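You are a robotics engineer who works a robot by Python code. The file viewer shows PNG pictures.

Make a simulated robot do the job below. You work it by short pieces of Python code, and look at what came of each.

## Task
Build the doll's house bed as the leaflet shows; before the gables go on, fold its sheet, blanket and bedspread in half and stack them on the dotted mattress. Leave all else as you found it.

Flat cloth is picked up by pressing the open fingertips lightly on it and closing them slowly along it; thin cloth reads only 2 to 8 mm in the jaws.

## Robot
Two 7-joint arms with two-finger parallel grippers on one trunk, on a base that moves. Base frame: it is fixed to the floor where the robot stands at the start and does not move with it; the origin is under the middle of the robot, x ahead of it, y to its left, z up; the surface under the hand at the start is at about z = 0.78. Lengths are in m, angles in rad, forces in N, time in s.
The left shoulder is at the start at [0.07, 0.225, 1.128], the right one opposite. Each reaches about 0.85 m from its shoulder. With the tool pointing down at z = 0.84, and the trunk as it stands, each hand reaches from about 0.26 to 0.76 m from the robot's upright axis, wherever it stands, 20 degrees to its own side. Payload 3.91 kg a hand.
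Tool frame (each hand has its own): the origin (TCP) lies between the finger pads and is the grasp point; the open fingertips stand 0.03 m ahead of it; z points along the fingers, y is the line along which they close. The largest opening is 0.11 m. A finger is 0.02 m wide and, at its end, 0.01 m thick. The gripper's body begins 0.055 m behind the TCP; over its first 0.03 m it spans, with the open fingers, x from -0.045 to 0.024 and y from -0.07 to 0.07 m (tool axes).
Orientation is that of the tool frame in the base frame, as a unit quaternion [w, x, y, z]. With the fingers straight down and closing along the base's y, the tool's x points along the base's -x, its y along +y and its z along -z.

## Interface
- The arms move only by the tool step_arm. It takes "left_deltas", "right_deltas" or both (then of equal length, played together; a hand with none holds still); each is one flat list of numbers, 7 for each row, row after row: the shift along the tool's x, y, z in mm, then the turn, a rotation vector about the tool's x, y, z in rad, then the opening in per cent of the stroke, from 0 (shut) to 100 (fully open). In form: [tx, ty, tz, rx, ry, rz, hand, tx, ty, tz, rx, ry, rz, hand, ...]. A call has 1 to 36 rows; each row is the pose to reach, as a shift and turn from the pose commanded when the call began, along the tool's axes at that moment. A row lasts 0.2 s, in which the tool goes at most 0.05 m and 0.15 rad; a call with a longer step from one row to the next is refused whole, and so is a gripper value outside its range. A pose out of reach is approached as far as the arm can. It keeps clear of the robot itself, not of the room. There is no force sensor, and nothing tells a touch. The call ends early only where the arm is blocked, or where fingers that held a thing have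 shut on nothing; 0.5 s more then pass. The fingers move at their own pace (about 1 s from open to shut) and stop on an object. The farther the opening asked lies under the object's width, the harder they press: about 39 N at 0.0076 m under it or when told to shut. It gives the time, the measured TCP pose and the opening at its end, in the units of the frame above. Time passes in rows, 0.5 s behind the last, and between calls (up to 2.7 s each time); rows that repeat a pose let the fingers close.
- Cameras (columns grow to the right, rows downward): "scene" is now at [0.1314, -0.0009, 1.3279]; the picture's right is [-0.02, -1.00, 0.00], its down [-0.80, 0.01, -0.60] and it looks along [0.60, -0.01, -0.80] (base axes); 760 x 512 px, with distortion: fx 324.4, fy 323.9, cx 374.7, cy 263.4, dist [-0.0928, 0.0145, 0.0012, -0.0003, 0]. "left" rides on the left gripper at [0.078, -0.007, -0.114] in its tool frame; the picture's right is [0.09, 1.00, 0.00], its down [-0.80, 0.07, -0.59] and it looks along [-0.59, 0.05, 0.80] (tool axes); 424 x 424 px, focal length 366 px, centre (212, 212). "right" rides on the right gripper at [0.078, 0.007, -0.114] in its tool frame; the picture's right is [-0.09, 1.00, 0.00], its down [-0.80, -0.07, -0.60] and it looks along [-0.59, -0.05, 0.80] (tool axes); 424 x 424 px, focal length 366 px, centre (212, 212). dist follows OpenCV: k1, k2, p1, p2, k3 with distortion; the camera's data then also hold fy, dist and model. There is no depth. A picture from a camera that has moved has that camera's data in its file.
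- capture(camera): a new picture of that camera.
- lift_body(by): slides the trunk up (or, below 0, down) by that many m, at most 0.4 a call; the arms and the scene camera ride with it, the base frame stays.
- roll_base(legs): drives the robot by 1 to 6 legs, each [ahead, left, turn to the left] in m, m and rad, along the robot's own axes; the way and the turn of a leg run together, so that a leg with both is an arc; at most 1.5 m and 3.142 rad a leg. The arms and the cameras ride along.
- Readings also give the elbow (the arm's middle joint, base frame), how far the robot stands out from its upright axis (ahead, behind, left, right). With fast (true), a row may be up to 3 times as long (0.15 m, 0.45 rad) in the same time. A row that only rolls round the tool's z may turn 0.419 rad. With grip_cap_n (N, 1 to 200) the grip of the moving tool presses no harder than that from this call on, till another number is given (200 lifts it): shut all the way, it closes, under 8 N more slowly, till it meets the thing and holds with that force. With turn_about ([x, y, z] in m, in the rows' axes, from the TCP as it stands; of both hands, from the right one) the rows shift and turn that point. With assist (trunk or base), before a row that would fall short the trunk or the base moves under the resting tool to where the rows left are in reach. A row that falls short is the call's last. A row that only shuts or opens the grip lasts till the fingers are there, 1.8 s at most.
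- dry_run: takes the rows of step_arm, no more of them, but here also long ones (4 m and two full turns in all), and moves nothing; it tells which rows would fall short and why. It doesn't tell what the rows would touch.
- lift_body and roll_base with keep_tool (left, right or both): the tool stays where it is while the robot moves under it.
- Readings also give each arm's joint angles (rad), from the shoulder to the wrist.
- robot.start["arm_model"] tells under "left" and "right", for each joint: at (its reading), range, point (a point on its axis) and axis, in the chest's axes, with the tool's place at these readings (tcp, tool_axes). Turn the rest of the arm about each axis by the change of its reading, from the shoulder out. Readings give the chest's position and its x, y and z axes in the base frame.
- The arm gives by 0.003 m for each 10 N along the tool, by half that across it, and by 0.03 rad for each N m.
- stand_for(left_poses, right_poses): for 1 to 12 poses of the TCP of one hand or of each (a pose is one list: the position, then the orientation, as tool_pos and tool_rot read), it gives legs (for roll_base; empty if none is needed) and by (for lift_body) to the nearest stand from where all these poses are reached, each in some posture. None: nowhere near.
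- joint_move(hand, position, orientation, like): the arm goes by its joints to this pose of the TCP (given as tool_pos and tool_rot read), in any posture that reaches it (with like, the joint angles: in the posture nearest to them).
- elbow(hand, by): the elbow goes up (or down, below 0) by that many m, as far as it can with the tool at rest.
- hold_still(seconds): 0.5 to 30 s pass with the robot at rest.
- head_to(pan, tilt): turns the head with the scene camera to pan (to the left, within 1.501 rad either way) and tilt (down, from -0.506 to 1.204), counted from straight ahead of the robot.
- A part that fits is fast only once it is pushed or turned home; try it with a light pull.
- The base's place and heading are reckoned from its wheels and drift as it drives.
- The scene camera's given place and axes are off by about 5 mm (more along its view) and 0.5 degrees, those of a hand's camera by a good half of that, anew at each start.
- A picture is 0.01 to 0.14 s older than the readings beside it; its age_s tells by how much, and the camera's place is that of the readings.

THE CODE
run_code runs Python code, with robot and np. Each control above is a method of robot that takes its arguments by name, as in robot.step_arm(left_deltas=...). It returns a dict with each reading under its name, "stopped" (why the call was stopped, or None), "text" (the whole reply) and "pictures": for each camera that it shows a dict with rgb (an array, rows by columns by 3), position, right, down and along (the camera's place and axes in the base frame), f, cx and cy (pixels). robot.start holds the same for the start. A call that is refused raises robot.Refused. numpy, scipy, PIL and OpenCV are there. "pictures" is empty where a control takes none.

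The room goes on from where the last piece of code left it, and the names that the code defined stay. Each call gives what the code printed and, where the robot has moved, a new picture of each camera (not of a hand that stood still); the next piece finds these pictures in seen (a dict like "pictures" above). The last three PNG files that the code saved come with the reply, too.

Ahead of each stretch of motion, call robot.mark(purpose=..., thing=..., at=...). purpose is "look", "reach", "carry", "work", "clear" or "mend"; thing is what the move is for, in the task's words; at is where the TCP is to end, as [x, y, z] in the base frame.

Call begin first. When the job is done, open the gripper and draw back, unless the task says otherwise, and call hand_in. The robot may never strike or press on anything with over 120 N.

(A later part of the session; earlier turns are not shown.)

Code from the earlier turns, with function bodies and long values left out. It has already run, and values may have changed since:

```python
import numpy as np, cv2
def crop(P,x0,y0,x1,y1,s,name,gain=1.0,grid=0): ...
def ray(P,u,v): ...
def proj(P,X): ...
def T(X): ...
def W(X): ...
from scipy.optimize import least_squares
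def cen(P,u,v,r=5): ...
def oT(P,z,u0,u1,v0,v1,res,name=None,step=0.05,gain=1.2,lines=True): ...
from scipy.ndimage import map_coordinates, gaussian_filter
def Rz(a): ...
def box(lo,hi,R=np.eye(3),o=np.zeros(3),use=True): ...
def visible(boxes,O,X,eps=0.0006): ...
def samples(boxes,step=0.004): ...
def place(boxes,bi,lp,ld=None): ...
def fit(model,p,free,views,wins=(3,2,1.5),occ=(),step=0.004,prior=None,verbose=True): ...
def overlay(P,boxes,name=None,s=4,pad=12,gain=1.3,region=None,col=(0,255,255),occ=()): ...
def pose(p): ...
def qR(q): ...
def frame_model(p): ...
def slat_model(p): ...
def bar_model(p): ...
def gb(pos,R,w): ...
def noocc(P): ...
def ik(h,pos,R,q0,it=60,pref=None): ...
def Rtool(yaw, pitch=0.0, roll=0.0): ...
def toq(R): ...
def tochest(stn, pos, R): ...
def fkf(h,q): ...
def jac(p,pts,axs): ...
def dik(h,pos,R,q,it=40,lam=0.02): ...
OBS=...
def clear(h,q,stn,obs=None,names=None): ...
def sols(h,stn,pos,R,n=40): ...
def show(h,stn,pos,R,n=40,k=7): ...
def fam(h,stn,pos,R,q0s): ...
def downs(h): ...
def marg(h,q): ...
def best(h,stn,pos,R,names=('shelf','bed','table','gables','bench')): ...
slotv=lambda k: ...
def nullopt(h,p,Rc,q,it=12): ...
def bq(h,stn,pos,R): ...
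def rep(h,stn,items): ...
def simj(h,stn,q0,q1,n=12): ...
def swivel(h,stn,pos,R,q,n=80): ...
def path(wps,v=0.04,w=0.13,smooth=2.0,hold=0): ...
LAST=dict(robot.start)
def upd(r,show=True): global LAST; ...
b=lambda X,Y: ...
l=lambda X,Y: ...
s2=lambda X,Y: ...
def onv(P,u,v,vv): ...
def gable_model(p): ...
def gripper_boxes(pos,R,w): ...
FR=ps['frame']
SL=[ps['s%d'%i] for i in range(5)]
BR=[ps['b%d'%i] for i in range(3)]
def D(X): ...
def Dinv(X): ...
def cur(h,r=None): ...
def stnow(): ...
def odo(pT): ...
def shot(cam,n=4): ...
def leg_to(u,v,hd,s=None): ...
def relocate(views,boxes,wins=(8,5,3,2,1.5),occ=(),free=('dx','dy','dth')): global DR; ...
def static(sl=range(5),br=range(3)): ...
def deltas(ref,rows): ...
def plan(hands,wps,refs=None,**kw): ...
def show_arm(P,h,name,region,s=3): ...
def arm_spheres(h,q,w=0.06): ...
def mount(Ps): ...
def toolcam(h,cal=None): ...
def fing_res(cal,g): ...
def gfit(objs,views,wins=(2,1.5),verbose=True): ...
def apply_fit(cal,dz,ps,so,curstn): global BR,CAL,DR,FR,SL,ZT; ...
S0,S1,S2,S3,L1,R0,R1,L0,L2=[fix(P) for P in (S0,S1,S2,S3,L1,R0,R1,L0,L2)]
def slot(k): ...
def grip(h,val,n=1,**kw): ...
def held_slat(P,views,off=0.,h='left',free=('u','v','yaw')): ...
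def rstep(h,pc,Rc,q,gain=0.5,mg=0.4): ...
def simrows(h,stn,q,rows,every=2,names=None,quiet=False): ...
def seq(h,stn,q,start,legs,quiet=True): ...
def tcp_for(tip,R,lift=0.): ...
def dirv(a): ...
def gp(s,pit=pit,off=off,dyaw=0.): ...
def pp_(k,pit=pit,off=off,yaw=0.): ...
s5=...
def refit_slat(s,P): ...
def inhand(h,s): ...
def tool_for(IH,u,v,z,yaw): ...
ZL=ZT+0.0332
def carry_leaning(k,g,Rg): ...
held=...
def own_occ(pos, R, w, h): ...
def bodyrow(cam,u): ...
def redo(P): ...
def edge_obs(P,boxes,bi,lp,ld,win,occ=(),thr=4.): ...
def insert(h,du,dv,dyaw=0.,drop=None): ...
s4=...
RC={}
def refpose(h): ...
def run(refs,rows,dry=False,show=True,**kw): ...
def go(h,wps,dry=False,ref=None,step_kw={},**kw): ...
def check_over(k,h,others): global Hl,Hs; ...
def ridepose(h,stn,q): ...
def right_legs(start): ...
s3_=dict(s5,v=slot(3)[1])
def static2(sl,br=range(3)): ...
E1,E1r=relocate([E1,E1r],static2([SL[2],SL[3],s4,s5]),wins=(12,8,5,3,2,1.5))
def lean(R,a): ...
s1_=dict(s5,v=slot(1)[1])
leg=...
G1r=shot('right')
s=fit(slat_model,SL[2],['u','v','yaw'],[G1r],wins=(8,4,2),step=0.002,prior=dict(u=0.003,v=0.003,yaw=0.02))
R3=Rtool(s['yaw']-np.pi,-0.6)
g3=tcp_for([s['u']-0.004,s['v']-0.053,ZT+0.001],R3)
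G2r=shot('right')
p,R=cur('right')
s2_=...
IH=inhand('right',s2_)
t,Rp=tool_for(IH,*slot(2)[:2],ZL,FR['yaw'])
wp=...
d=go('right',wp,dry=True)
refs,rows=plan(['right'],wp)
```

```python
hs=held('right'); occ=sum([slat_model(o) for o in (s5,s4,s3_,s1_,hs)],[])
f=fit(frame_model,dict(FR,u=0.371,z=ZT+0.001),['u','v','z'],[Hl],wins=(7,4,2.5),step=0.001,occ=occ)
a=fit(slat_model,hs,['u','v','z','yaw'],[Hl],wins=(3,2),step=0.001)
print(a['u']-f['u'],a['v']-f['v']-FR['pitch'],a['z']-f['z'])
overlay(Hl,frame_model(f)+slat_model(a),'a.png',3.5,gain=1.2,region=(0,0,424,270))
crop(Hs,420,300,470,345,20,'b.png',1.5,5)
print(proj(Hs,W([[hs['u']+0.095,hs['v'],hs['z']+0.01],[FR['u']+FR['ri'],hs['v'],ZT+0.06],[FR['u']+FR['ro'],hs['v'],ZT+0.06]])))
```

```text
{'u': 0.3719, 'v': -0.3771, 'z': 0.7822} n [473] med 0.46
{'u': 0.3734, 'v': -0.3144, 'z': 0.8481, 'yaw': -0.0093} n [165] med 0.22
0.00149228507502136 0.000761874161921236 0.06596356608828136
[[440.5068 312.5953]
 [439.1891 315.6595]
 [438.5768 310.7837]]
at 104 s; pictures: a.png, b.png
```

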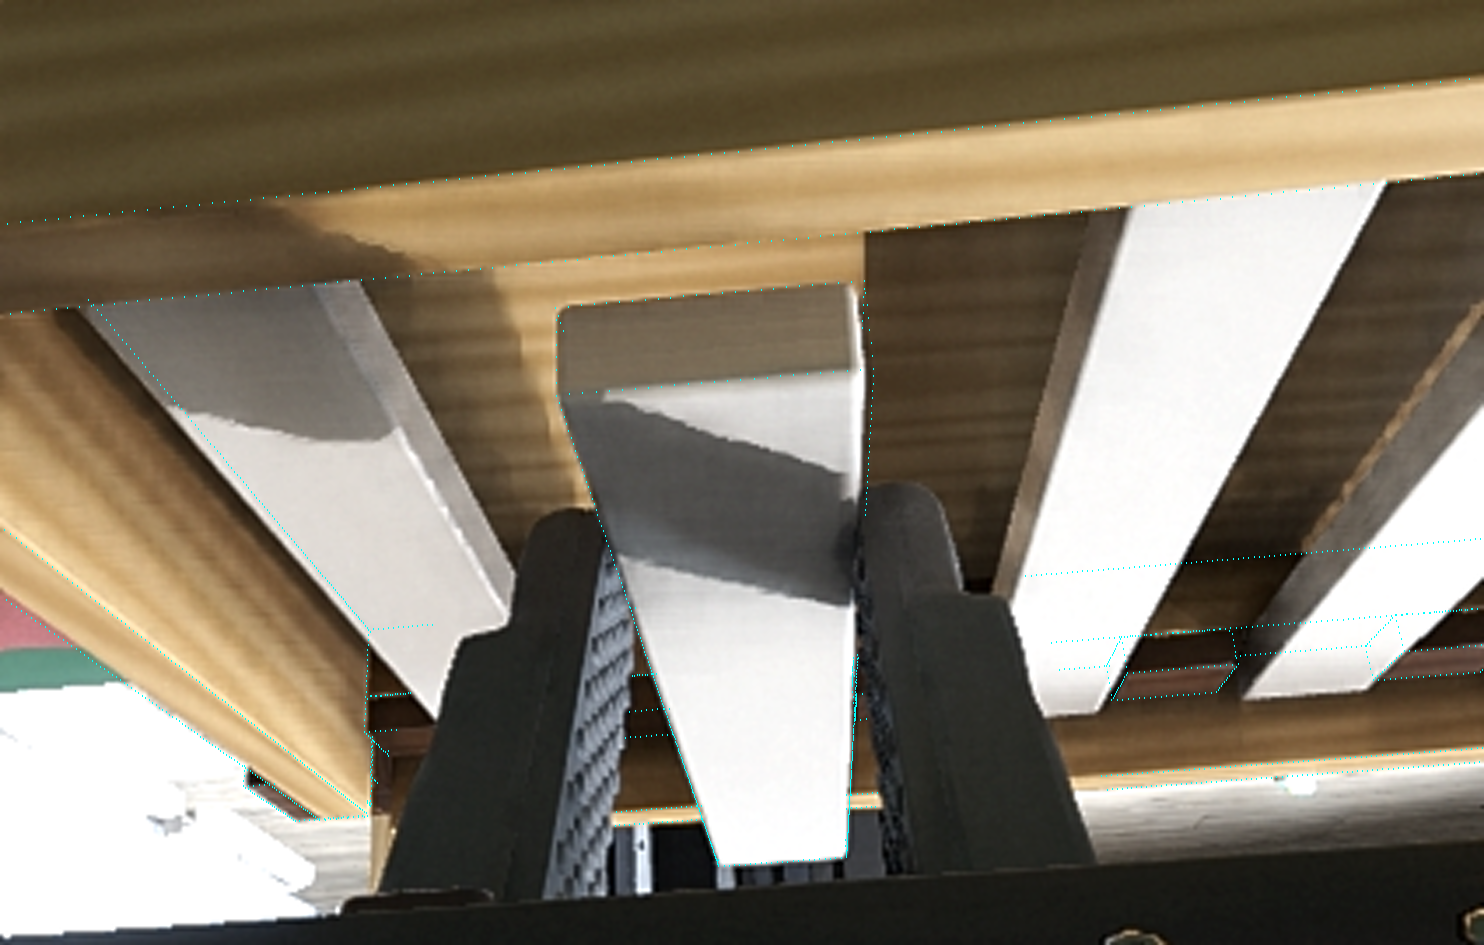

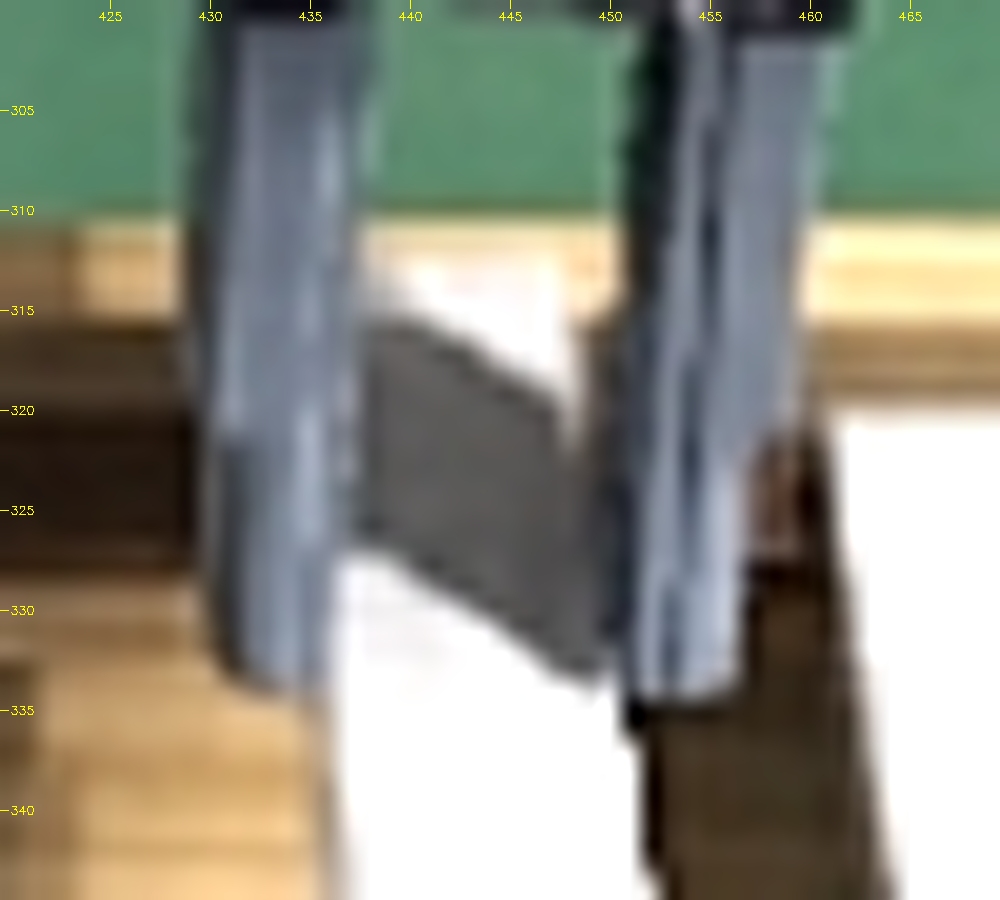

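```python
ZL=ZT+0.0342
r=insert('right',-0.0005,-0.0007,0.007)
G4r=shot('right'); G4=shot('scene'); hs=held('right'); print(hs)
overlay(G4r,frame_model(f)+slat_model(hs),'a.png',3.5,gain=1.2,region=(0,0,424,270))
```

```text
right joints allow a turn about the tool's z of: [3.491, -2.443]
right n 2 [ 0.4397 -0.3146  0.8746] err mm [-0.3 -0.2  0.1] mrad [-2. -1.  2.] w 0.0288 q [1.539, 1.473, -2.032, 1.88, -1.379, 0.384, -0.499] elb [ 0.448 -0.528  1.235] {'shelf': 0.069, 'bed': 0.071} cz 1.2456
at rail: err mm -0.2 -0.4
right joints allow a turn about the tool's z of: [3.491, -2.443]
right n 5 [ 0.4407 -0.3143  0.847 ] err mm [0.7 0.1 0.8] mrad [-1.  0.  2.] w 0.0288 q [1.471, 1.421, -2.056, 1.82, -1.29, 0.377, -0.511] elb [ 0.457 -0.516  1.23 ] {'bed': 0.044, 'shelf': 0.071} cz 1.2458
{'u': np.float64(0.3723082556475694), 'v': np.float64(-0.3153580735862289), 'yaw': np.float64(0.0025192355655448482), 'z': np.float64(0.8158851084146587), 'l': 0.095, 'w': 0.015, 'h': 0.01}
at 106 s; pictures: scene, right, a.png
```

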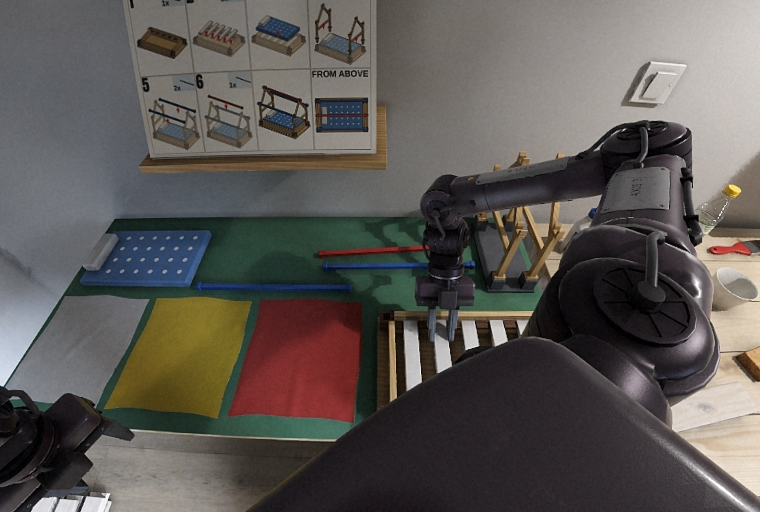

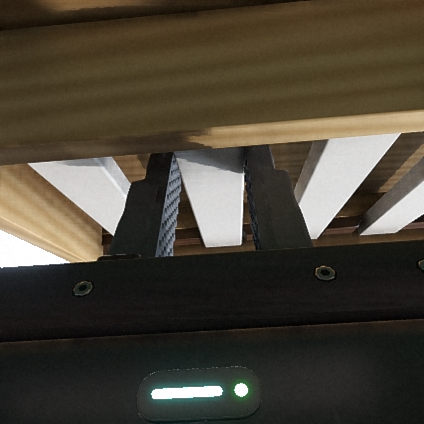

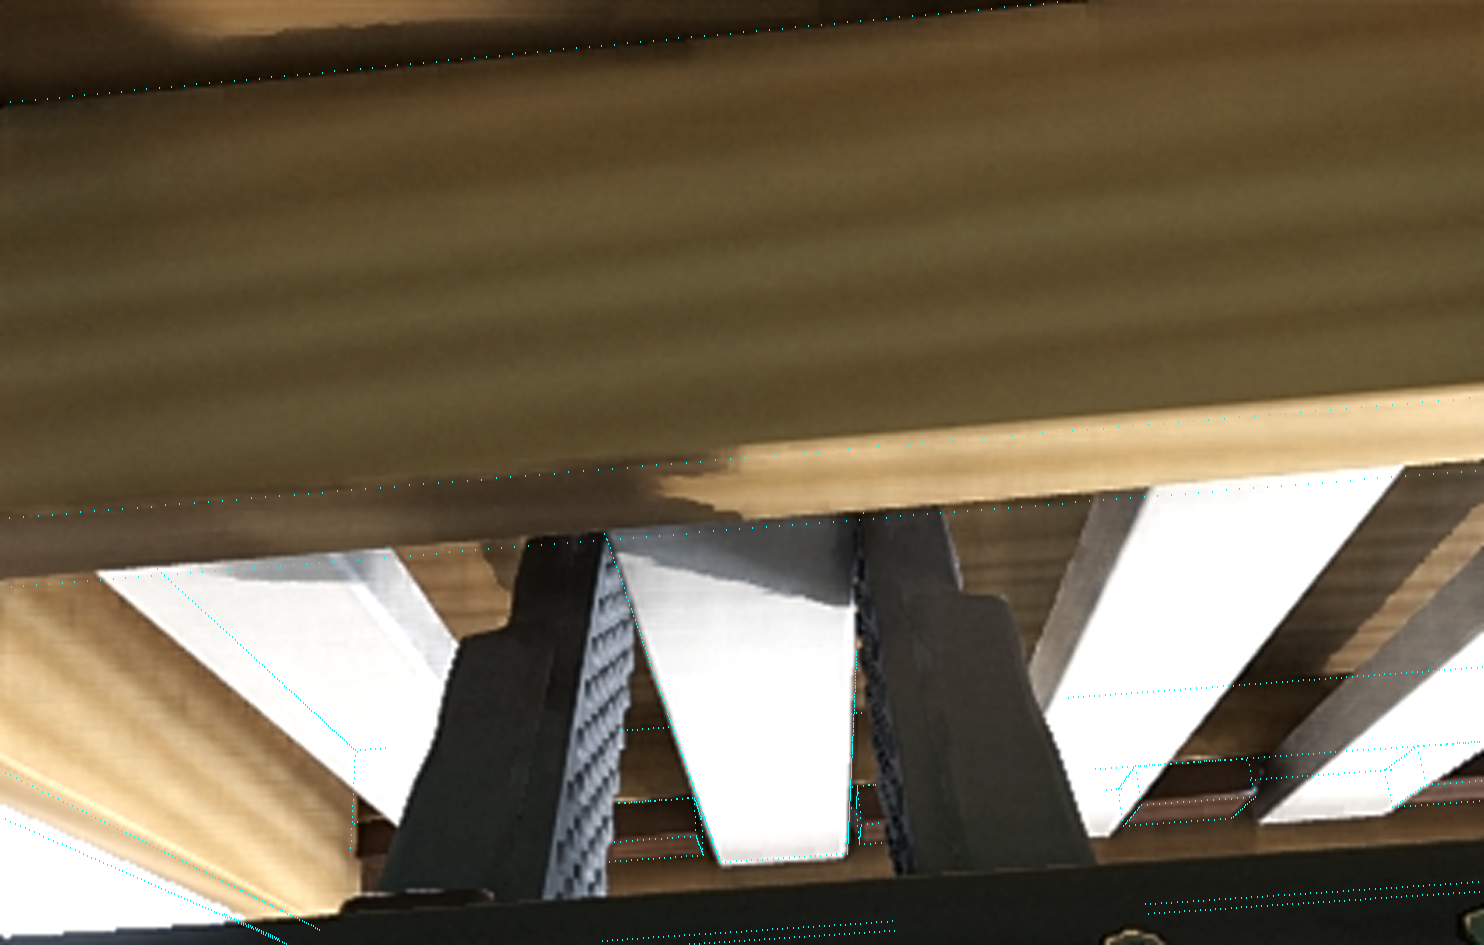

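```python
r=grip('right',37) if robot.mark(purpose="clear", thing="slat", at=odo([0.47,-0.27,1.02])) or True else None
p,R=cur('right')
wp=[(p+[0.0,0,0.045],R,40),(np.array([0.49,-0.26,1.0]),Rtool(-0.7,-0.05),50)]
seq('right',stnow(),np.array(LAST['right_joint angles']),cur('right'),[wp]); d=go('right',wp,dry=True); print(d)
if 'every row' in d:
    r=go('right',wp)
    H1=shot('scene'); H1r=shot('right')
    robot.mark(purpose="look", thing="floor and mattress", at=odo(cur('right')[0]))
    r=upd(robot.head_to(pan=0.35,tilt=0.85),False)
    H2=shot('scene')
    crop(H2,0,0,760,512,2,'a.png',1.0,50)
    oT(H2,0.0,-0.9,0.8,0.1,1.8,0.0015,'b.png',0.1,gain=1.0)
```

```text
right w 0.0408 [ 0.4398 -0.3145  0.8459]
  n 10 end [-0.06  1.99 -0.09  2.3  -1.15  0.25  0.63] maxe 0.000 elb [ 0.09 -0.5   0.12] {'bed': 0.051, 'shelf': 0.067, 'table': 0.106}
every row is in reach
right joints allow a turn about the tool's z of: [2.269, -3.665]
right n 10 [ 0.4906 -0.2589  1.0001] err mm [0.6 1.1 0.1] mrad [ 3. -4. -2.] w 0.0548 q [0.051, 1.714, -0.047, 2.283, -1.447, 0.147, 0.581] elb [ 0.427 -0.548  1.289] {'shelf': 0.084, 'leaf': 0.137} cz 1.246
at 111 s; pictures: scene, right, a.png, b.png
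```

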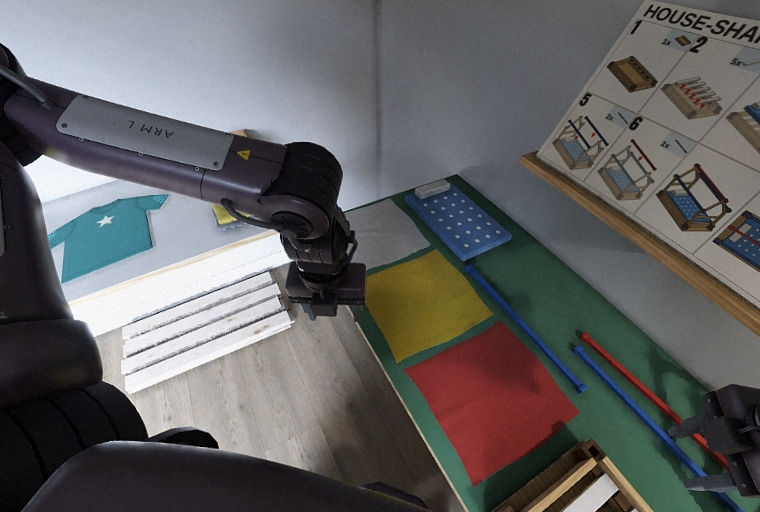

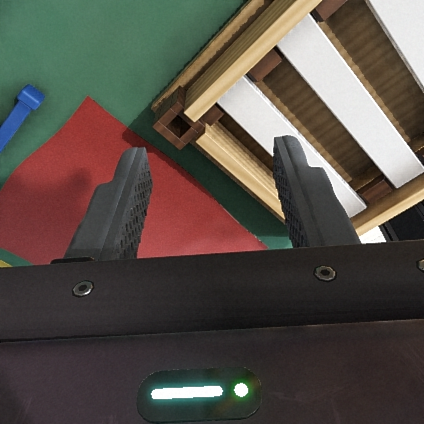

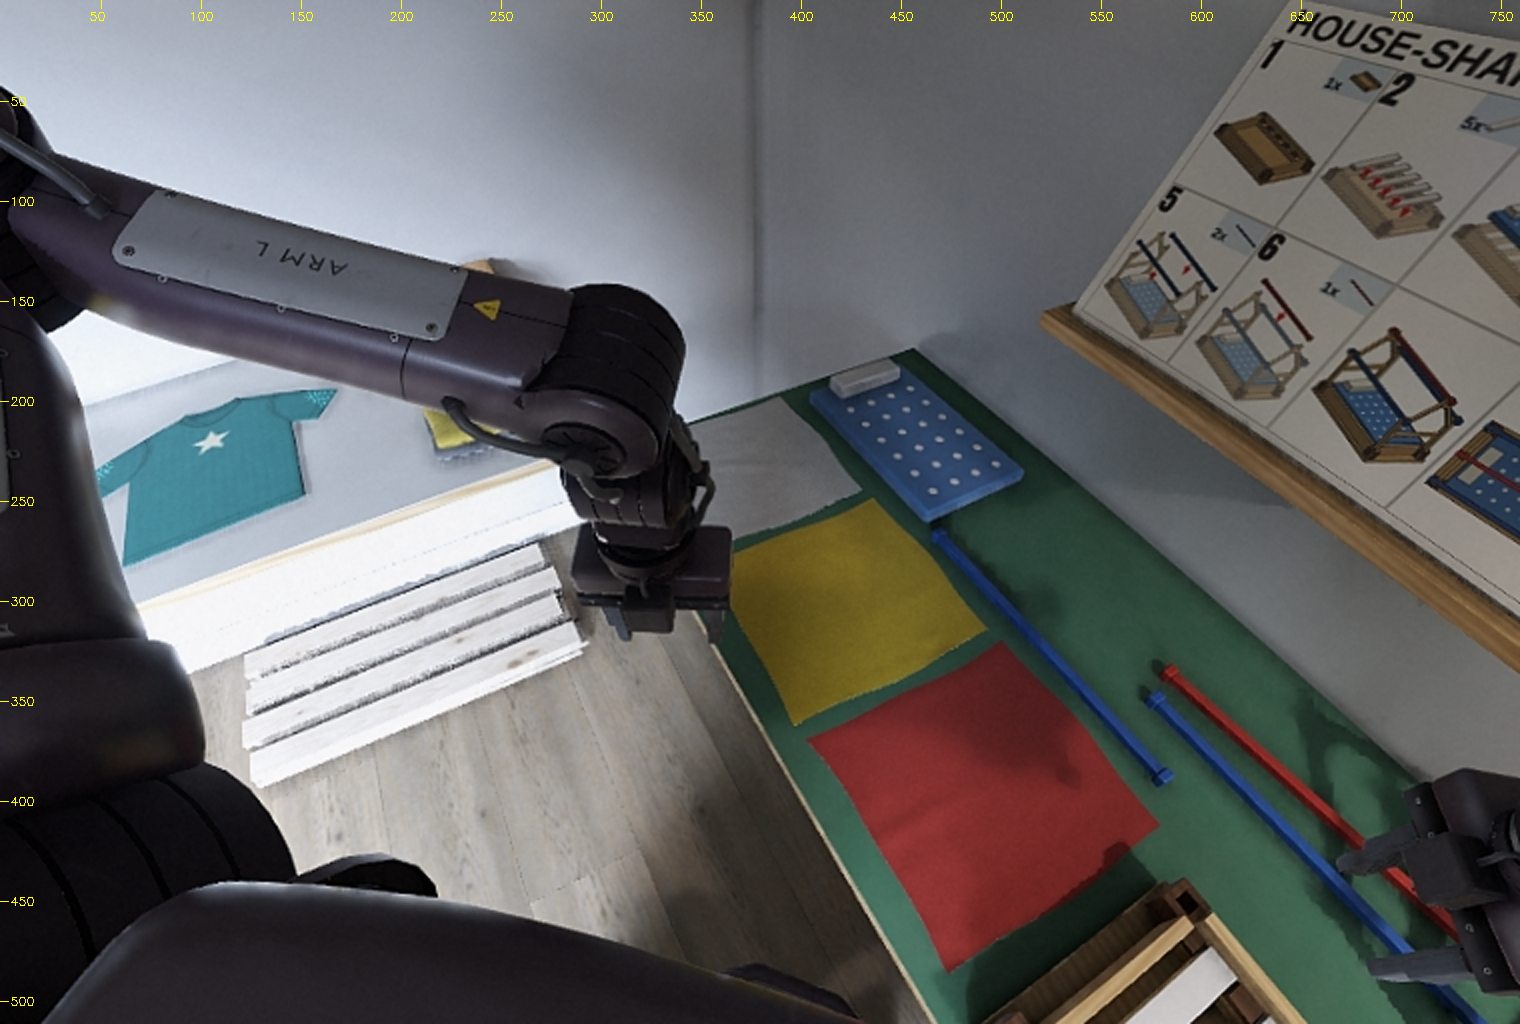

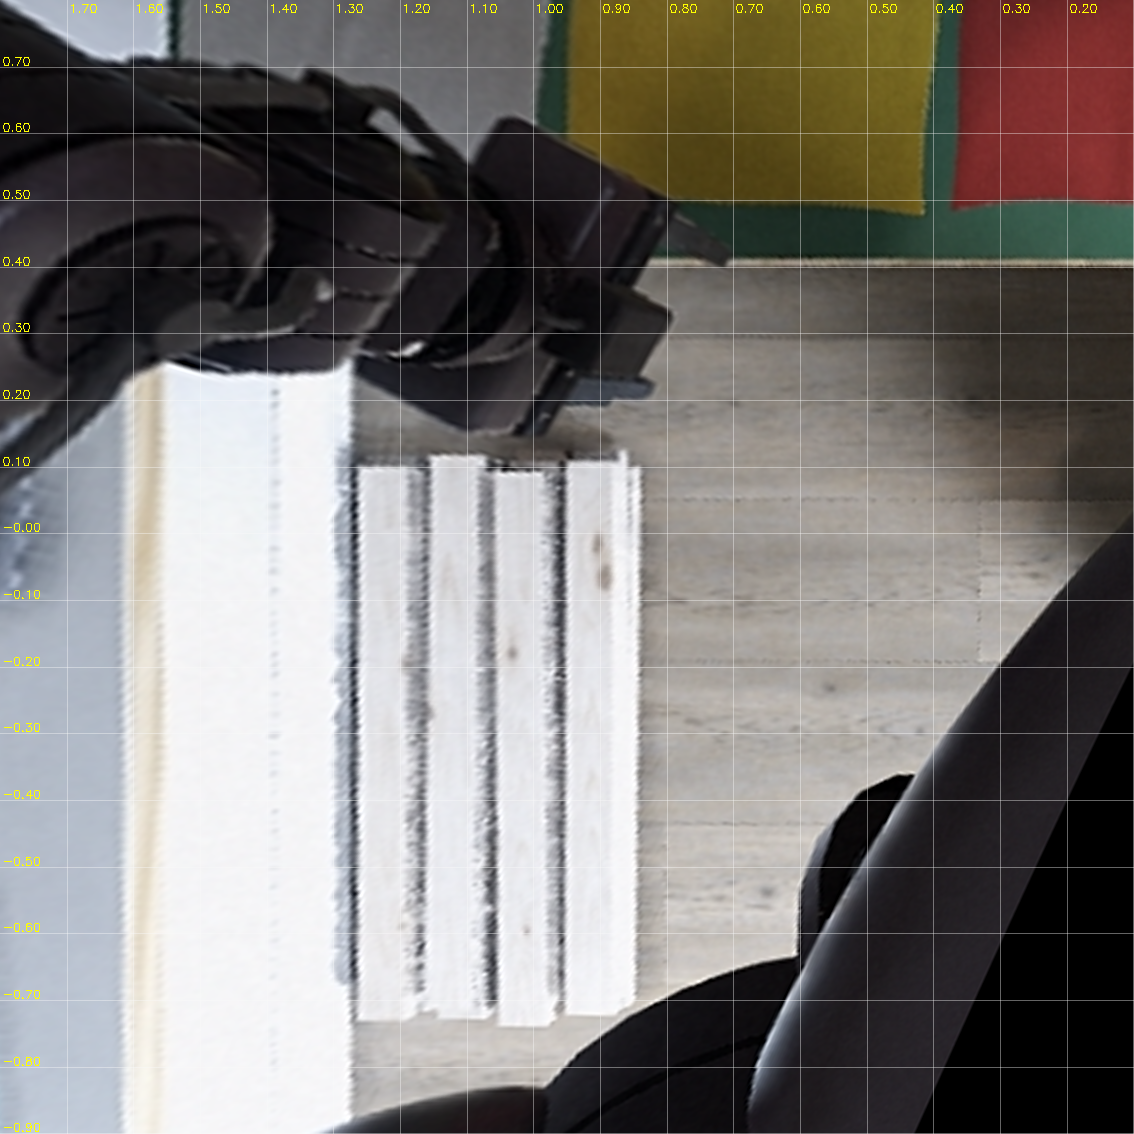

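```python
def linevz(obs):
    A=[];b=[]
    for P,u,v in obs:
        r=T(ray(P,u,v)); o=T(P['position']); n=np.array([r[2],-r[1]]); n/=np.linalg.norm(n); A.append(n); b.append(n@o[1:])
    return np.linalg.lstsq(np.array(A),np.array(b),rcond=None)[0]
print('other table edge v,z',linevz([(H2,170,270),(H2,250,240),(S1,30,432),(S1,60,398)]))
crop(S1,0,140,120,512,3,'c.png',0.8,20)
def mat_model(p):
    R,o=pose(p); e=p['e']
    return [box([-p['a'],-p['b'],0],[p['a'],p['b'],p['h']],R,o),
            box([-p['pa'],p['p0'],p['h']],[p['pa'],p['p1'],p['ph']],R,o)]
dots=T(W0dots:=np.array([[0.5186,0.4607,0.8043],[0.6157,0.5686,0.8039]])); print(dots)
MT=dict(u=0.679,v=0.457,z=ZT,yaw=0,a=0.093,b=0.156,h=0.024,pa=0.055,p0=0.105,p1=0.145,ph=0.046,e=0.004)
VM=[S0,S1,L0,L2,E1,H2]
for P in VM: P.setdefault('stn',0)
MT=fit(mat_model,MT,['u','v','yaw','a','b','h','pa','p0','p1','ph'],VM,wins=(4,3,2),prior=dict(h=0.002,a=0.005,b=0.005))
overlay(S1,mat_model(MT),'a.png',9,gain=1.5); overlay(E1,mat_model(MT),'b.png',9,gain=1.5)
```

```text
other table edge v,z [-0.011   1.3639]
[[0.611  0.3285 0.8043]
 [0.7304 0.4111 0.8039]]
{'u': 0.6682, 'v': 0.4618, 'yaw': 0.0005, 'a': 0.0876, 'b': 0.1629, 'h': 0.0261, 'pa': 0.0566, 'p0': 0.0994, 'p1': 0.1339, 'ph': 0.0514} n [274, 302, 49, 92, 264, 289] med 0.21
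at 111 s; pictures: c.png, a.png, b.png
```

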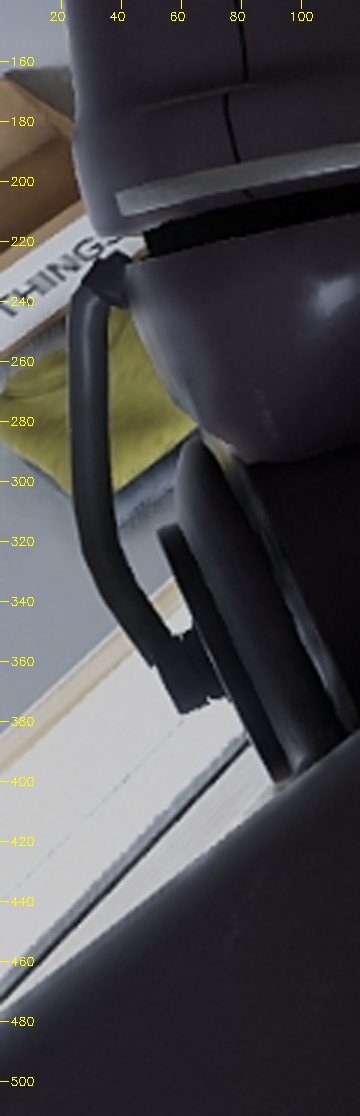

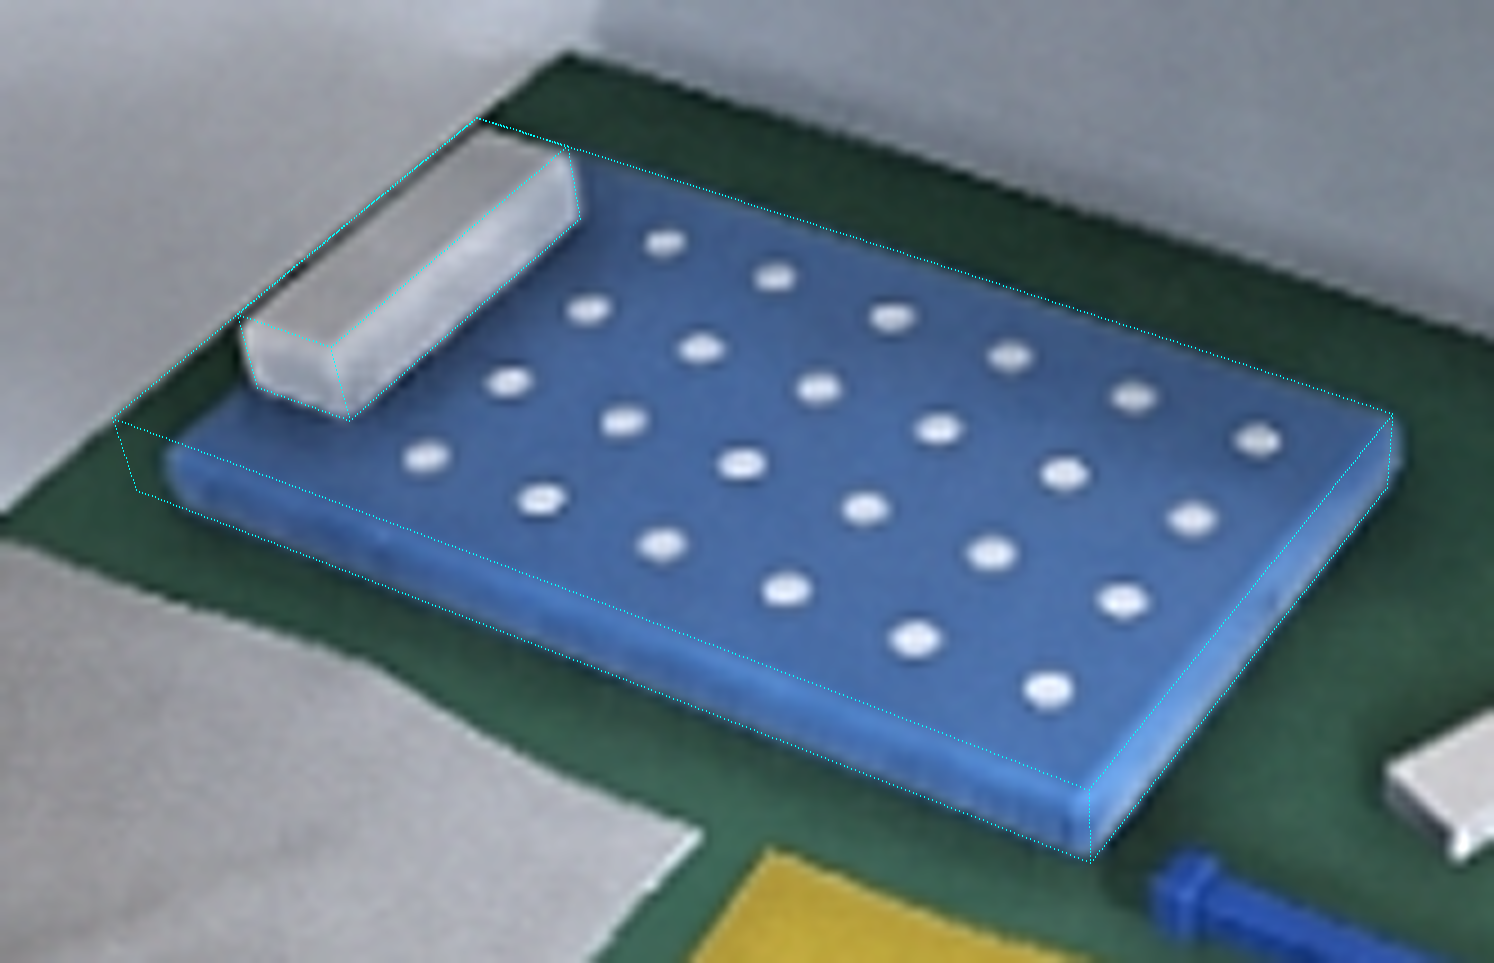

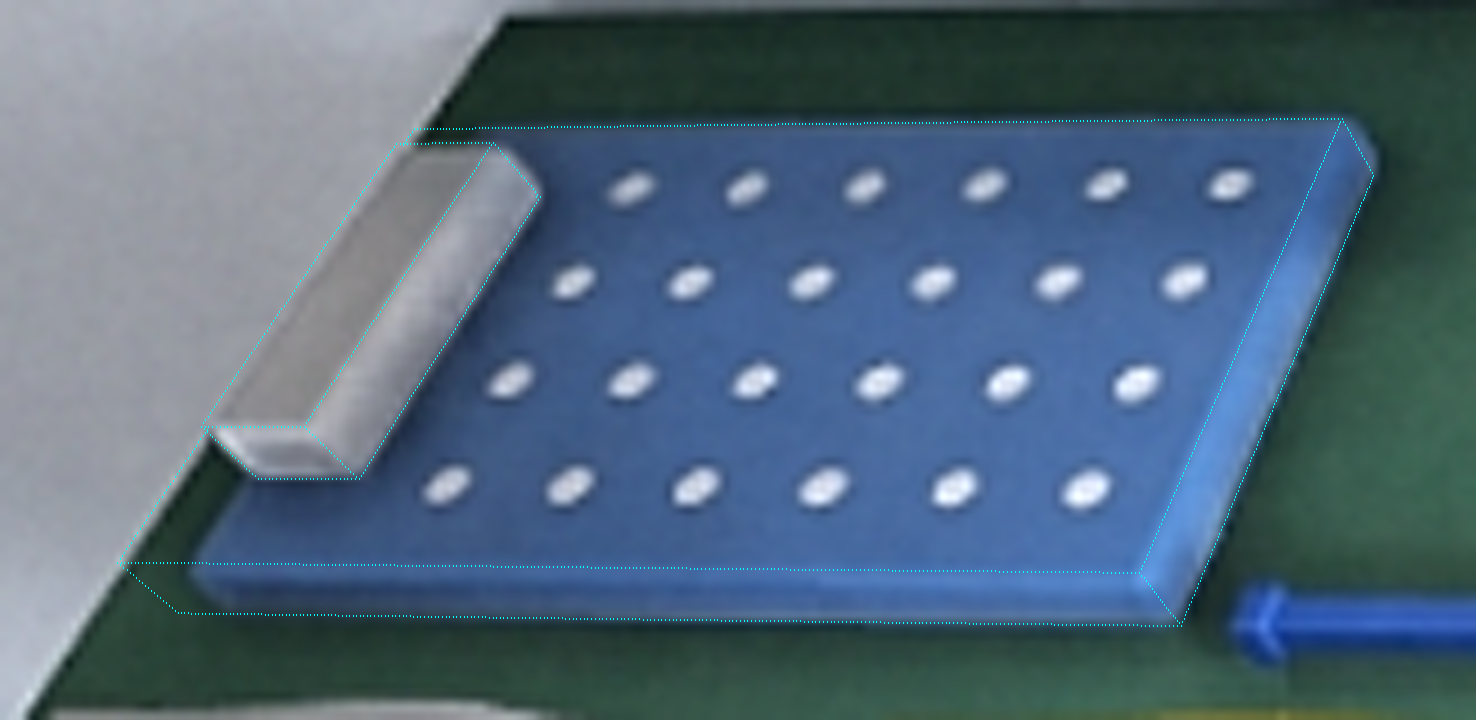

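```python
print('other table edge v,z',linevz([(H2,170,270),(H2,250,240),(S1,10,381),(S1,55,341)]))
# dots
DG=np.array([[a,b] for a in (-0.06,-0.02,0.02,0.06) for b in range(6)],float)
def dots3(p):
    R,o=pose(p); return np.c_[DG[:,0]*p['sa'],p['b0']+DG[:,1]*p['sb'],np.full(24,p['h'])]@R.T+o
def fit_dots(p,views,free,r=4,mask=None,it=2):
    p=dict(p)
    for k in range(it):
        obs=[]
        for P in views:
            X=dots3(p); uv=proj(P,X); H,Wd=P['rgb'].shape[:2]; vis=visible(list(P.get('occ',[])),np.array(P['position']),X)
            for i,(u,v) in enumerate(uv):
                rr=int(np.clip(0.011*P['f']/np.linalg.norm(X[i]-P['position']),3,40))
                if not(vis[i] and rr+3<u<Wd-rr-4 and rr+3<v<H-rr-4): continue
                if P['cam']!='scene' and v>bodyrow(P['cam'],u)-rr: continue
                try: c=cen(P,u,v,rr)
                except Exception: continue
                if np.hypot(c[0]-u,c[1]-v)<rr: obs.append((P,i,c))
        def f(x):
            q=dict(p); q.update(zip(free,x)); X=dots3(q); return np.concatenate([proj(P,X[i])[0]-c for P,i,c in obs])
        s=least_squares(f,[p[k] for k in free],loss='cauchy',f_scale=0.5,x_scale=0.001); p.update(zip(free,s.x))
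    print({k:round(float(p[k]),4) for k in free},len(obs),np.median(np.abs(s.fun)).round(2)); return p
MT.update(u=0.6705,v=0.451,sa=1,sb=0.041,b0=-0.1225,h=0.0235)
MT=fit_dots(MT,[S0,S1,L0,L2,E1,H2],['u','yaw','sa','sb','b0','h'])
def sil(P,u,v,axis):
    R,o=pose(MT); r=R.T@ray(P,u,v); c=R.T@(np.array(P['position'])-o); k=0 if axis=='a' else 1
    n=np.array([r[2],-r[k]]); n/=np.linalg.norm(n); return n,n@np.array([c[k],c[2]])
def edge_scan(P,a,b,z,axis,span=0.02):
    R,o=pose(MT); t=np.linspace(-span,span,161); X=np.array([[a+(x if axis=='a' else 0),b+(x if axis=='b' else 0),z] for x in t])@R.T+o
    uv=proj(P,X); c=np.stack([map_coordinates(P['rgb'][...,k].astype(float),[uv[:,1],uv[:,0]],order=1) for k in range(3)],1)
    bl=gaussian_filter(c[:,2]-c[:,1],2); j=np.argmax(np.abs(np.diff(bl))); return uv[j]
rows_=[]
for P in (S0,S1,L0,L2,E1,H2):
    for nm,a,b,ax,sg in (('near',-0.09,-0.1,'a',-1),('far',0.09,-0.11,'a',1),('right',-0.04,-0.153,'b',-1),('left',-0.075,0.152,'b',1)):
        uv=edge_scan(P,a,b,0.012,ax)
        H,Wd=P['rgb'].shape[:2]
        if not(3<uv[0]<Wd-3 and 3<uv[1]<H-3) or (P is L0 and nm=='far'): continue
        n,d=sil(P,*uv,ax)
        if n[0]*sg<0: n,d=-n,-d
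        rows_.append((nm,sg,n,d))
def fr_(x):
    e=dict(zip(('near','far','right','left'),x[:4])); r=x[4]; h=MT['h']
    return [n@np.array([e[nm]-sg*r,h-r if n[1]>0 else r])+r-d for nm,sg,n,d in rows_]
s_=least_squares(fr_,[-0.09,0.09,-0.153,0.152,0.007],loss='cauchy',f_scale=0.001); print(s_.x,[(a[0],round(b*1000,1)) for a,b in zip(rows_,s_.fun)])
```

```text
other table edge v,z [0.352  1.0507]
{'u': 0.6704, 'yaw': -0.0019, 'sa': 0.9899, 'sb': 0.041, 'b0': -0.1227, 'h': 0.0234} 117 0.08
[-0.0927  0.0912 -0.1542  0.1555  0.0049] [('near', np.float64(0.0)), ('far', np.float64(0.3)), ('right', np.float64(-0.6)), ('left', np.float64(-0.1)), ('near', np.float64(0.4)), ('far', np.float64(-1.1)), ('right', np.float64(0.5)), ('left', np.float64(0.4)), ('near', np.float64(-0.3)), ('right', np.float64(0.1)), ('near', np.float64(-0.3)), ('far', np.float64(-0.0)), ('right', np.float64(0.4)), ('near', np.float64(1.5)), ('far', np.float64(0.0)), ('right', np.float64(-0.5)), ('left', np.float64(-0.0)), ('near', np.float64(-0.2)), ('far', np.float64(0.2)), ('right', np.float64(-0.1)), ('left', np.float64(-3.0))]
at 111 s; pictures: none, as the robot has not moved
```

```python
MT.update(u=0.6697,v=0.4517,a=0.092,b=0.155,b0=-0.1234,p0=0.1095,p1=0.144,ph=0.051,pa=0.0566)
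OBS['table2']=([-0.9,0.66,0.7],[0.25,1.3,0.80])
ql=np.array(LAST['left_joint angles'])
def mat_legs(pit=0.15):
    Rg=Rtool(0,pit); g=tcp_for([0.669,0.578,ZT+0.026],Rg); t=g+[FR['u']-MT['u'],FR['v']-MT['v'],0.0432]
    return [[(np.array([0.48,0.33,0.93]),Rtool(0,pit),65),(g+[-0.06,-0.03,0.06],Rg,65),(g+[0,0,0.04],Rg,65),(g,Rg,65)],
     [(g+[0,0,0.03],Rg,0),(np.array([0.55,0.43,0.905]),Rg,0),(np.array([0.52,0.2,0.915]),Rg,0),(np.array([0.45,-0.05,0.915]),Rg,0),(t+[0,0,0.04],Rg,0),(t,Rg,0)]]
for stn in ((0.04,0.09,-0.6,1.245),(0.04,0.12,-0.45,1.245),(0.04,0.15,-0.35,1.245)):
  for pit in (0.0,0.2):
    print(stn,pit); seq('left',stn,ql,ridepose('left',stn,ql),mat_legs(pit))
```

```text
(0.04, 0.09, -0.6, 1.245) 0.0
  n 19 end [ 0.85  1.46 -1.5   0.68 -1.07  0.43 -1.63] maxe 0.005 elb [ 0.11  0.52 -0.03] {'shelf': 0.037, 'wall': 0.059, 'leaf': 0.096}
  n 27 end [ 1.66 -0.2  -2.08  1.2  -1.1   0.27  0.47] maxe 0.000 elb [0.36 0.15 0.02] {'shelf': 0.03, 'wall': 0.06, 'leaf': 0.064}
(0.04, 0.09, -0.6, 1.245) 0.2
  n 19 end [ 1.33  1.72 -2.03  1.09 -0.74  0.31 -1.44] maxe 0.006 elb [ 0.04  0.52 -0.  ] {'shelf': 0.049, 'wall': 0.091, 'leaf': 0.097}
  n 27 end [ 1.7  -0.3  -2.13  1.24 -1.15  0.14  0.59] maxe 0.000 elb [0.35 0.12 0.03] {'shelf': 0.039, 'leaf': 0.069, 'bed': 0.089}
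(0.04, 0.12, -0.45, 1.245) 0.0
  n 17 end [ 1.43  1.28 -2.08  0.82 -1.04  0.39 -1.46] maxe 0.000 elb [ 0.17  0.51 -0.02] {'shelf': 0.035, 'wall': 0.059, 'leaf': 0.091}
  n 27 end [ 1.29 -0.4  -1.52  0.72 -1.44 -0.28 -0.03] maxe 0.018 elb [ 0.32  0.09 -0.07] {'shelf': 0.03, 'wall': 0.06, 'leaf': 0.068}
(0.04, 0.12, -0.45, 1.245) 0.2
  n 17 end [ 1.52  1.52 -2.1   1.15 -0.83  0.19 -1.39] maxe 0.000 elb [ 0.1   0.52 -0.01] {'shelf': 0.046, 'wall': 0.091, 'leaf': 0.092}
  n 27 end [ 1.25 -0.4  -1.51  0.83 -1.47 -0.54  0.07] maxe 0.022 elb [ 0.32  0.09 -0.08] {'shelf': 0.039, 'bed': 0.088, 'wall': 0.091}
(0.04, 0.15, -0.35, 1.245) 0.0
  n 15 end [ 1.51  1.12 -2.17  0.88 -1.03  0.38 -1.35] maxe 0.000 elb [ 0.21  0.49 -0.02] {'shelf': 0.037, 'wall': 0.059, 'leaf': 0.094}
  n 27 end [ 1.16 -0.4  -1.32  0.73 -1.47 -0.52 -0.19] maxe 0.075 elb [ 0.31  0.09 -0.1 ] {'shelf': 0.034, 'wall': 0.06, 'leaf': 0.075}
(0.04, 0.15, -0.35, 1.245) 0.2
  n 15 end [ 1.6   1.35 -2.18  1.2  -0.83  0.15 -1.28] maxe 0.000 elb [ 0.15  0.51 -0.01] {'shelf': 0.049, 'wall': 0.091, 'leaf': 0.095}
  n 27 end [ 1.25 -0.4  -1.62  0.89 -1.36 -0.45  0.01] maxe 0.083 elb [ 0.32  0.09 -0.08] {'shelf': 0.038, 'bed': 0.072, 'wall': 0.091}
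at 111 s; pictures: none, as the robot has not moved
```

```python
stn=(0.04,0.07,-0.66,1.245); seq('left',stn,ql,ridepose('left',stn,ql),mat_legs(0.2))
robot.mark(purpose="reach", thing="dotted mattress", at=odo(ridepose('left',stn,ql)[0]))
lg=leg_to(*stn[:3]); print(lg)
r=upd(robot.roll_base(legs=[lg])); RC.clear()
r=upd(robot.head_to(pan=0.0,tilt=0.9),False)
I1=shot('scene'); I1r=shot('right'); I1l=shot('left')
s2s=dict(s5,v=slot(2)[1]); BEDSL=[s1_,s2s,s3_,s4,s5]
I1,I1r,I1l=relocate([I1,I1r,I1l],static2([]),occ=sum([slat_model(s) for s in BEDSL],[]),wins=(12,8,5,3,2,1.5))
print(stnow())
BEDSL=[fit(slat_model,s,['u','v','yaw','z'],[I1,I1r],occ=frame_model(FR),prior=dict(u=0.001)) for s in BEDSL]
overlay(I1,static2(BEDSL),'a.png',5)
```

```text
n 20 end [ 1.27  1.76 -2.08  1.01 -0.65  0.42 -1.42] maxe 0.011 elb [0.03 0.52 0.  ] {'shelf': 0.05, 'wall': 0.091, 'leaf': 0.102}
  n 27 end [ 1.74 -0.18 -2.15  1.43 -1.12  0.1   0.69] maxe 0.000 elb [0.36 0.16 0.04] {'shelf': 0.039, 'leaf': 0.056, 'bed': 0.089}
[0.042005592586998285, 0.3142441861422285, -1.3960039049441817]
left [ 0.4613 -0.0132  1.0001] z [ 0.099 -0.032 -0.995] x [ 0.933 -0.345  0.104] w 0.0656 q [2.241, 0.813, -2.26, 2.281, -1.169, 0.124, 0.093]
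right [ 0.0808 -0.4103  1.0002] z [ 0.03   0.041 -0.999] x [-0.501 -0.864 -0.051] w 0.0548 q [0.052, 1.717, -0.044, 2.285, -1.449, 0.152, 0.581]
stn [ 0.035   0.0671 -0.6597  1.2449] t 115.4
{'dx': -0.006, 'dy': -0.0117, 'dth': -0.0198} n [924, 43, 22] med 0.17
DR [0.0035 0.0012 0.0133]
(np.float64(0.036110452617472824), np.float64(0.06944256663871577), np.float64(-0.6399160660139389), np.float64(1.2449))
{'u': 0.3777, 'v': -0.257, 'yaw': 0.0004, 'z': 0.8048} n [97, 0] med 0.12
{'u': 0.3732, 'v': -0.3142, 'yaw': -0.0002, 'z': 0.8158} n [82, 9] med 0.11
{'u': 0.3713, 'v': -0.3769, 'yaw': -0.0051, 'z': 0.816} n [86, 40] med 0.12
{'u': 0.3727, 'v': -0.4394, 'yaw': -0.0006, 'z': 0.8159} n [95, 4] med 0.11
{'u': 0.3722, 'v': -0.4999, 'yaw': 0.0023, 'z': 0.8162} n [94, 0] med 0.14
at 117 s; pictures: scene, right, left, a.png
```

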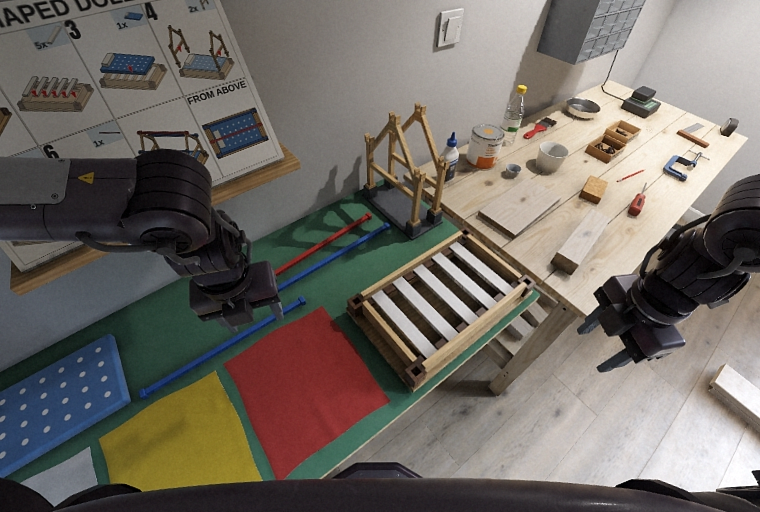

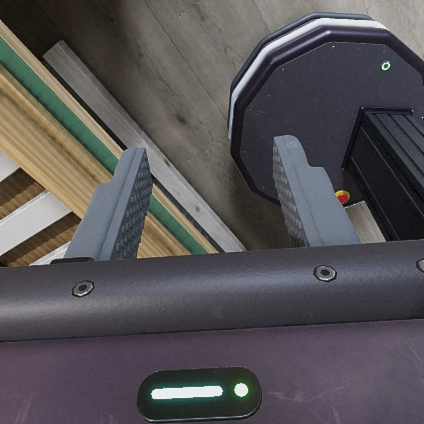

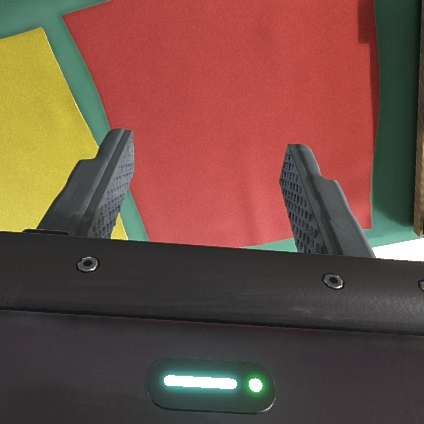

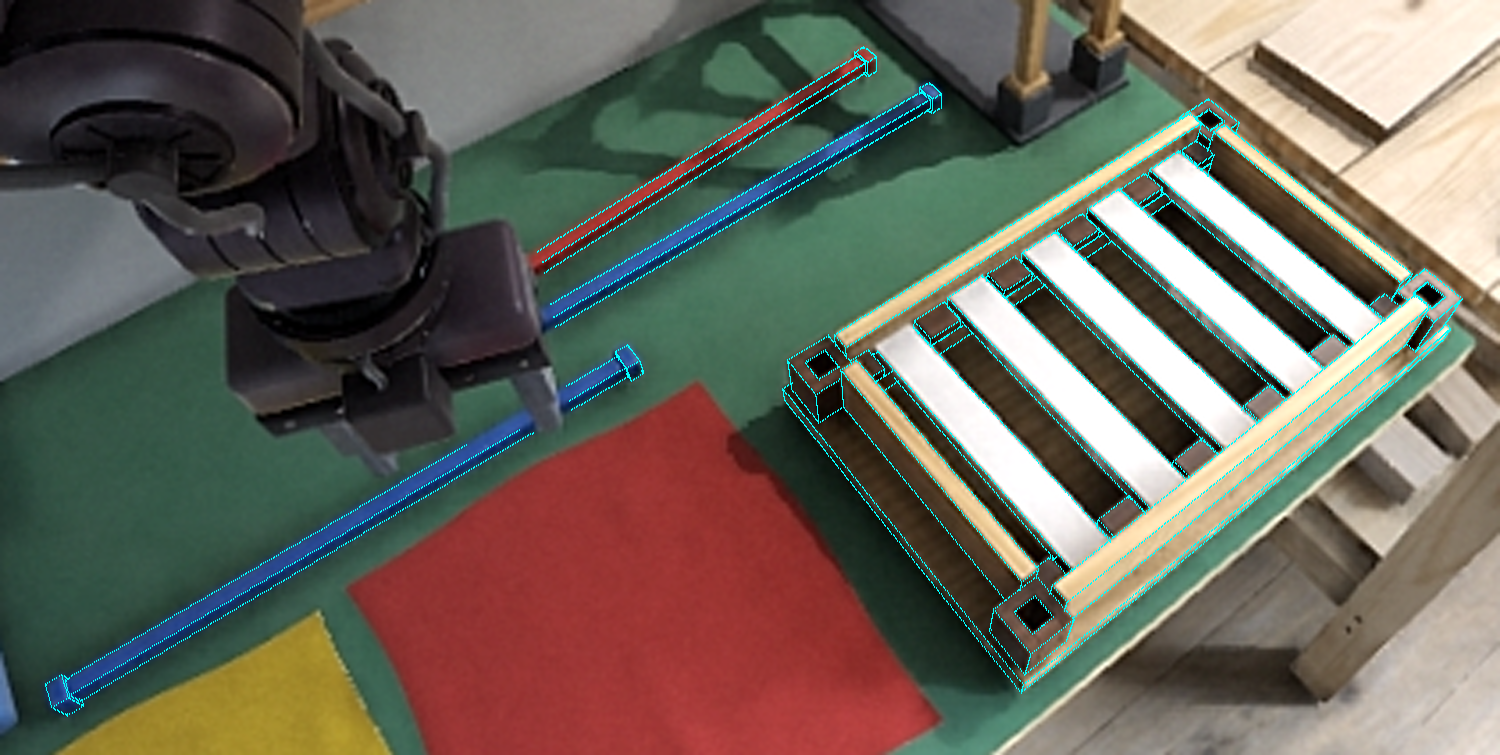

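```python
BEDSL=[fit(slat_model,dict(s,z=ZT+0.0335,u=0.373,v=slot(i+1)[1]),['v','yaw'],[I1],occ=frame_model(FR)) for i,s in enumerate(BEDSL)]
MT=fit_dots(MT,[I1],['u','v'])
Rg=Rtool(0,0.2); g=tcp_for([MT['u'],MT['v']+0.1268,ZT+0.0265],Rg)
leg=[(np.array([0.50,0.18,0.93]),Rtool(-0.15,0.25),62),(np.array([0.53,0.40,0.915]),Rtool(0,0.25),62),(g+[-0.05,-0.035,0.06],Rg,62),(g+[-0.006,0,0.042],Rg,62)]
seq('left',stnow(),np.array(LAST['left_joint angles']),cur('left'),[leg]); d=go('left',leg,dry=True); print(d)
if 'every row' in d:
    robot.mark(purpose="reach", thing="dotted mattress", at=odo(g))
    r=go('left',leg)
    J1l=shot('left')
    overlay(J1l,mat_model(MT),'a.png',3.5,gain=1.1,region=(0,0,424,270))
    m2=fit_dots(MT,[J1l],['u','v','yaw'])
```

```text
{'v': -0.2533, 'yaw': -0.0001} n [97] med 0.13
{'v': -0.3149, 'yaw': -0.0003} n [86] med 0.12
{'v': -0.3779, 'yaw': -0.0041} n [86] med 0.1
{'v': -0.4406, 'yaw': -0.0005} n [95] med 0.1
{'v': -0.5014, 'yaw': 0.0024} n [94] med 0.14
{'u': 0.67, 'v': 0.4518} 20 0.05
  n 19 end [ 1.45  1.83 -1.96  1.04 -0.94  0.29 -1.62] maxe 0.000 elb [0.01 0.52 0.  ] {'shelf': 0.039, 'wall': 0.095, 'leaf': 0.102}
every row is in reach
left joints allow a turn about the tool's z of: [1.571, -5.236]
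left n 19 [0.6584 0.5781 0.8802] err mm [ 0.3 -0.4 -0.4] mrad [-1.  3. -4.] w 0.0688 q [1.665, 1.862, -2.035, 1.019, -1.035, 0.202, -1.707] elb [0.347 0.484 1.23 ] {'wall': 0.097, 'table': 0.151} cz 1.2449
{'u': 0.6693, 'v': 0.4533, 'yaw': 0.0001} 6 0.09
at 122 s; pictures: scene, left, a.png
```

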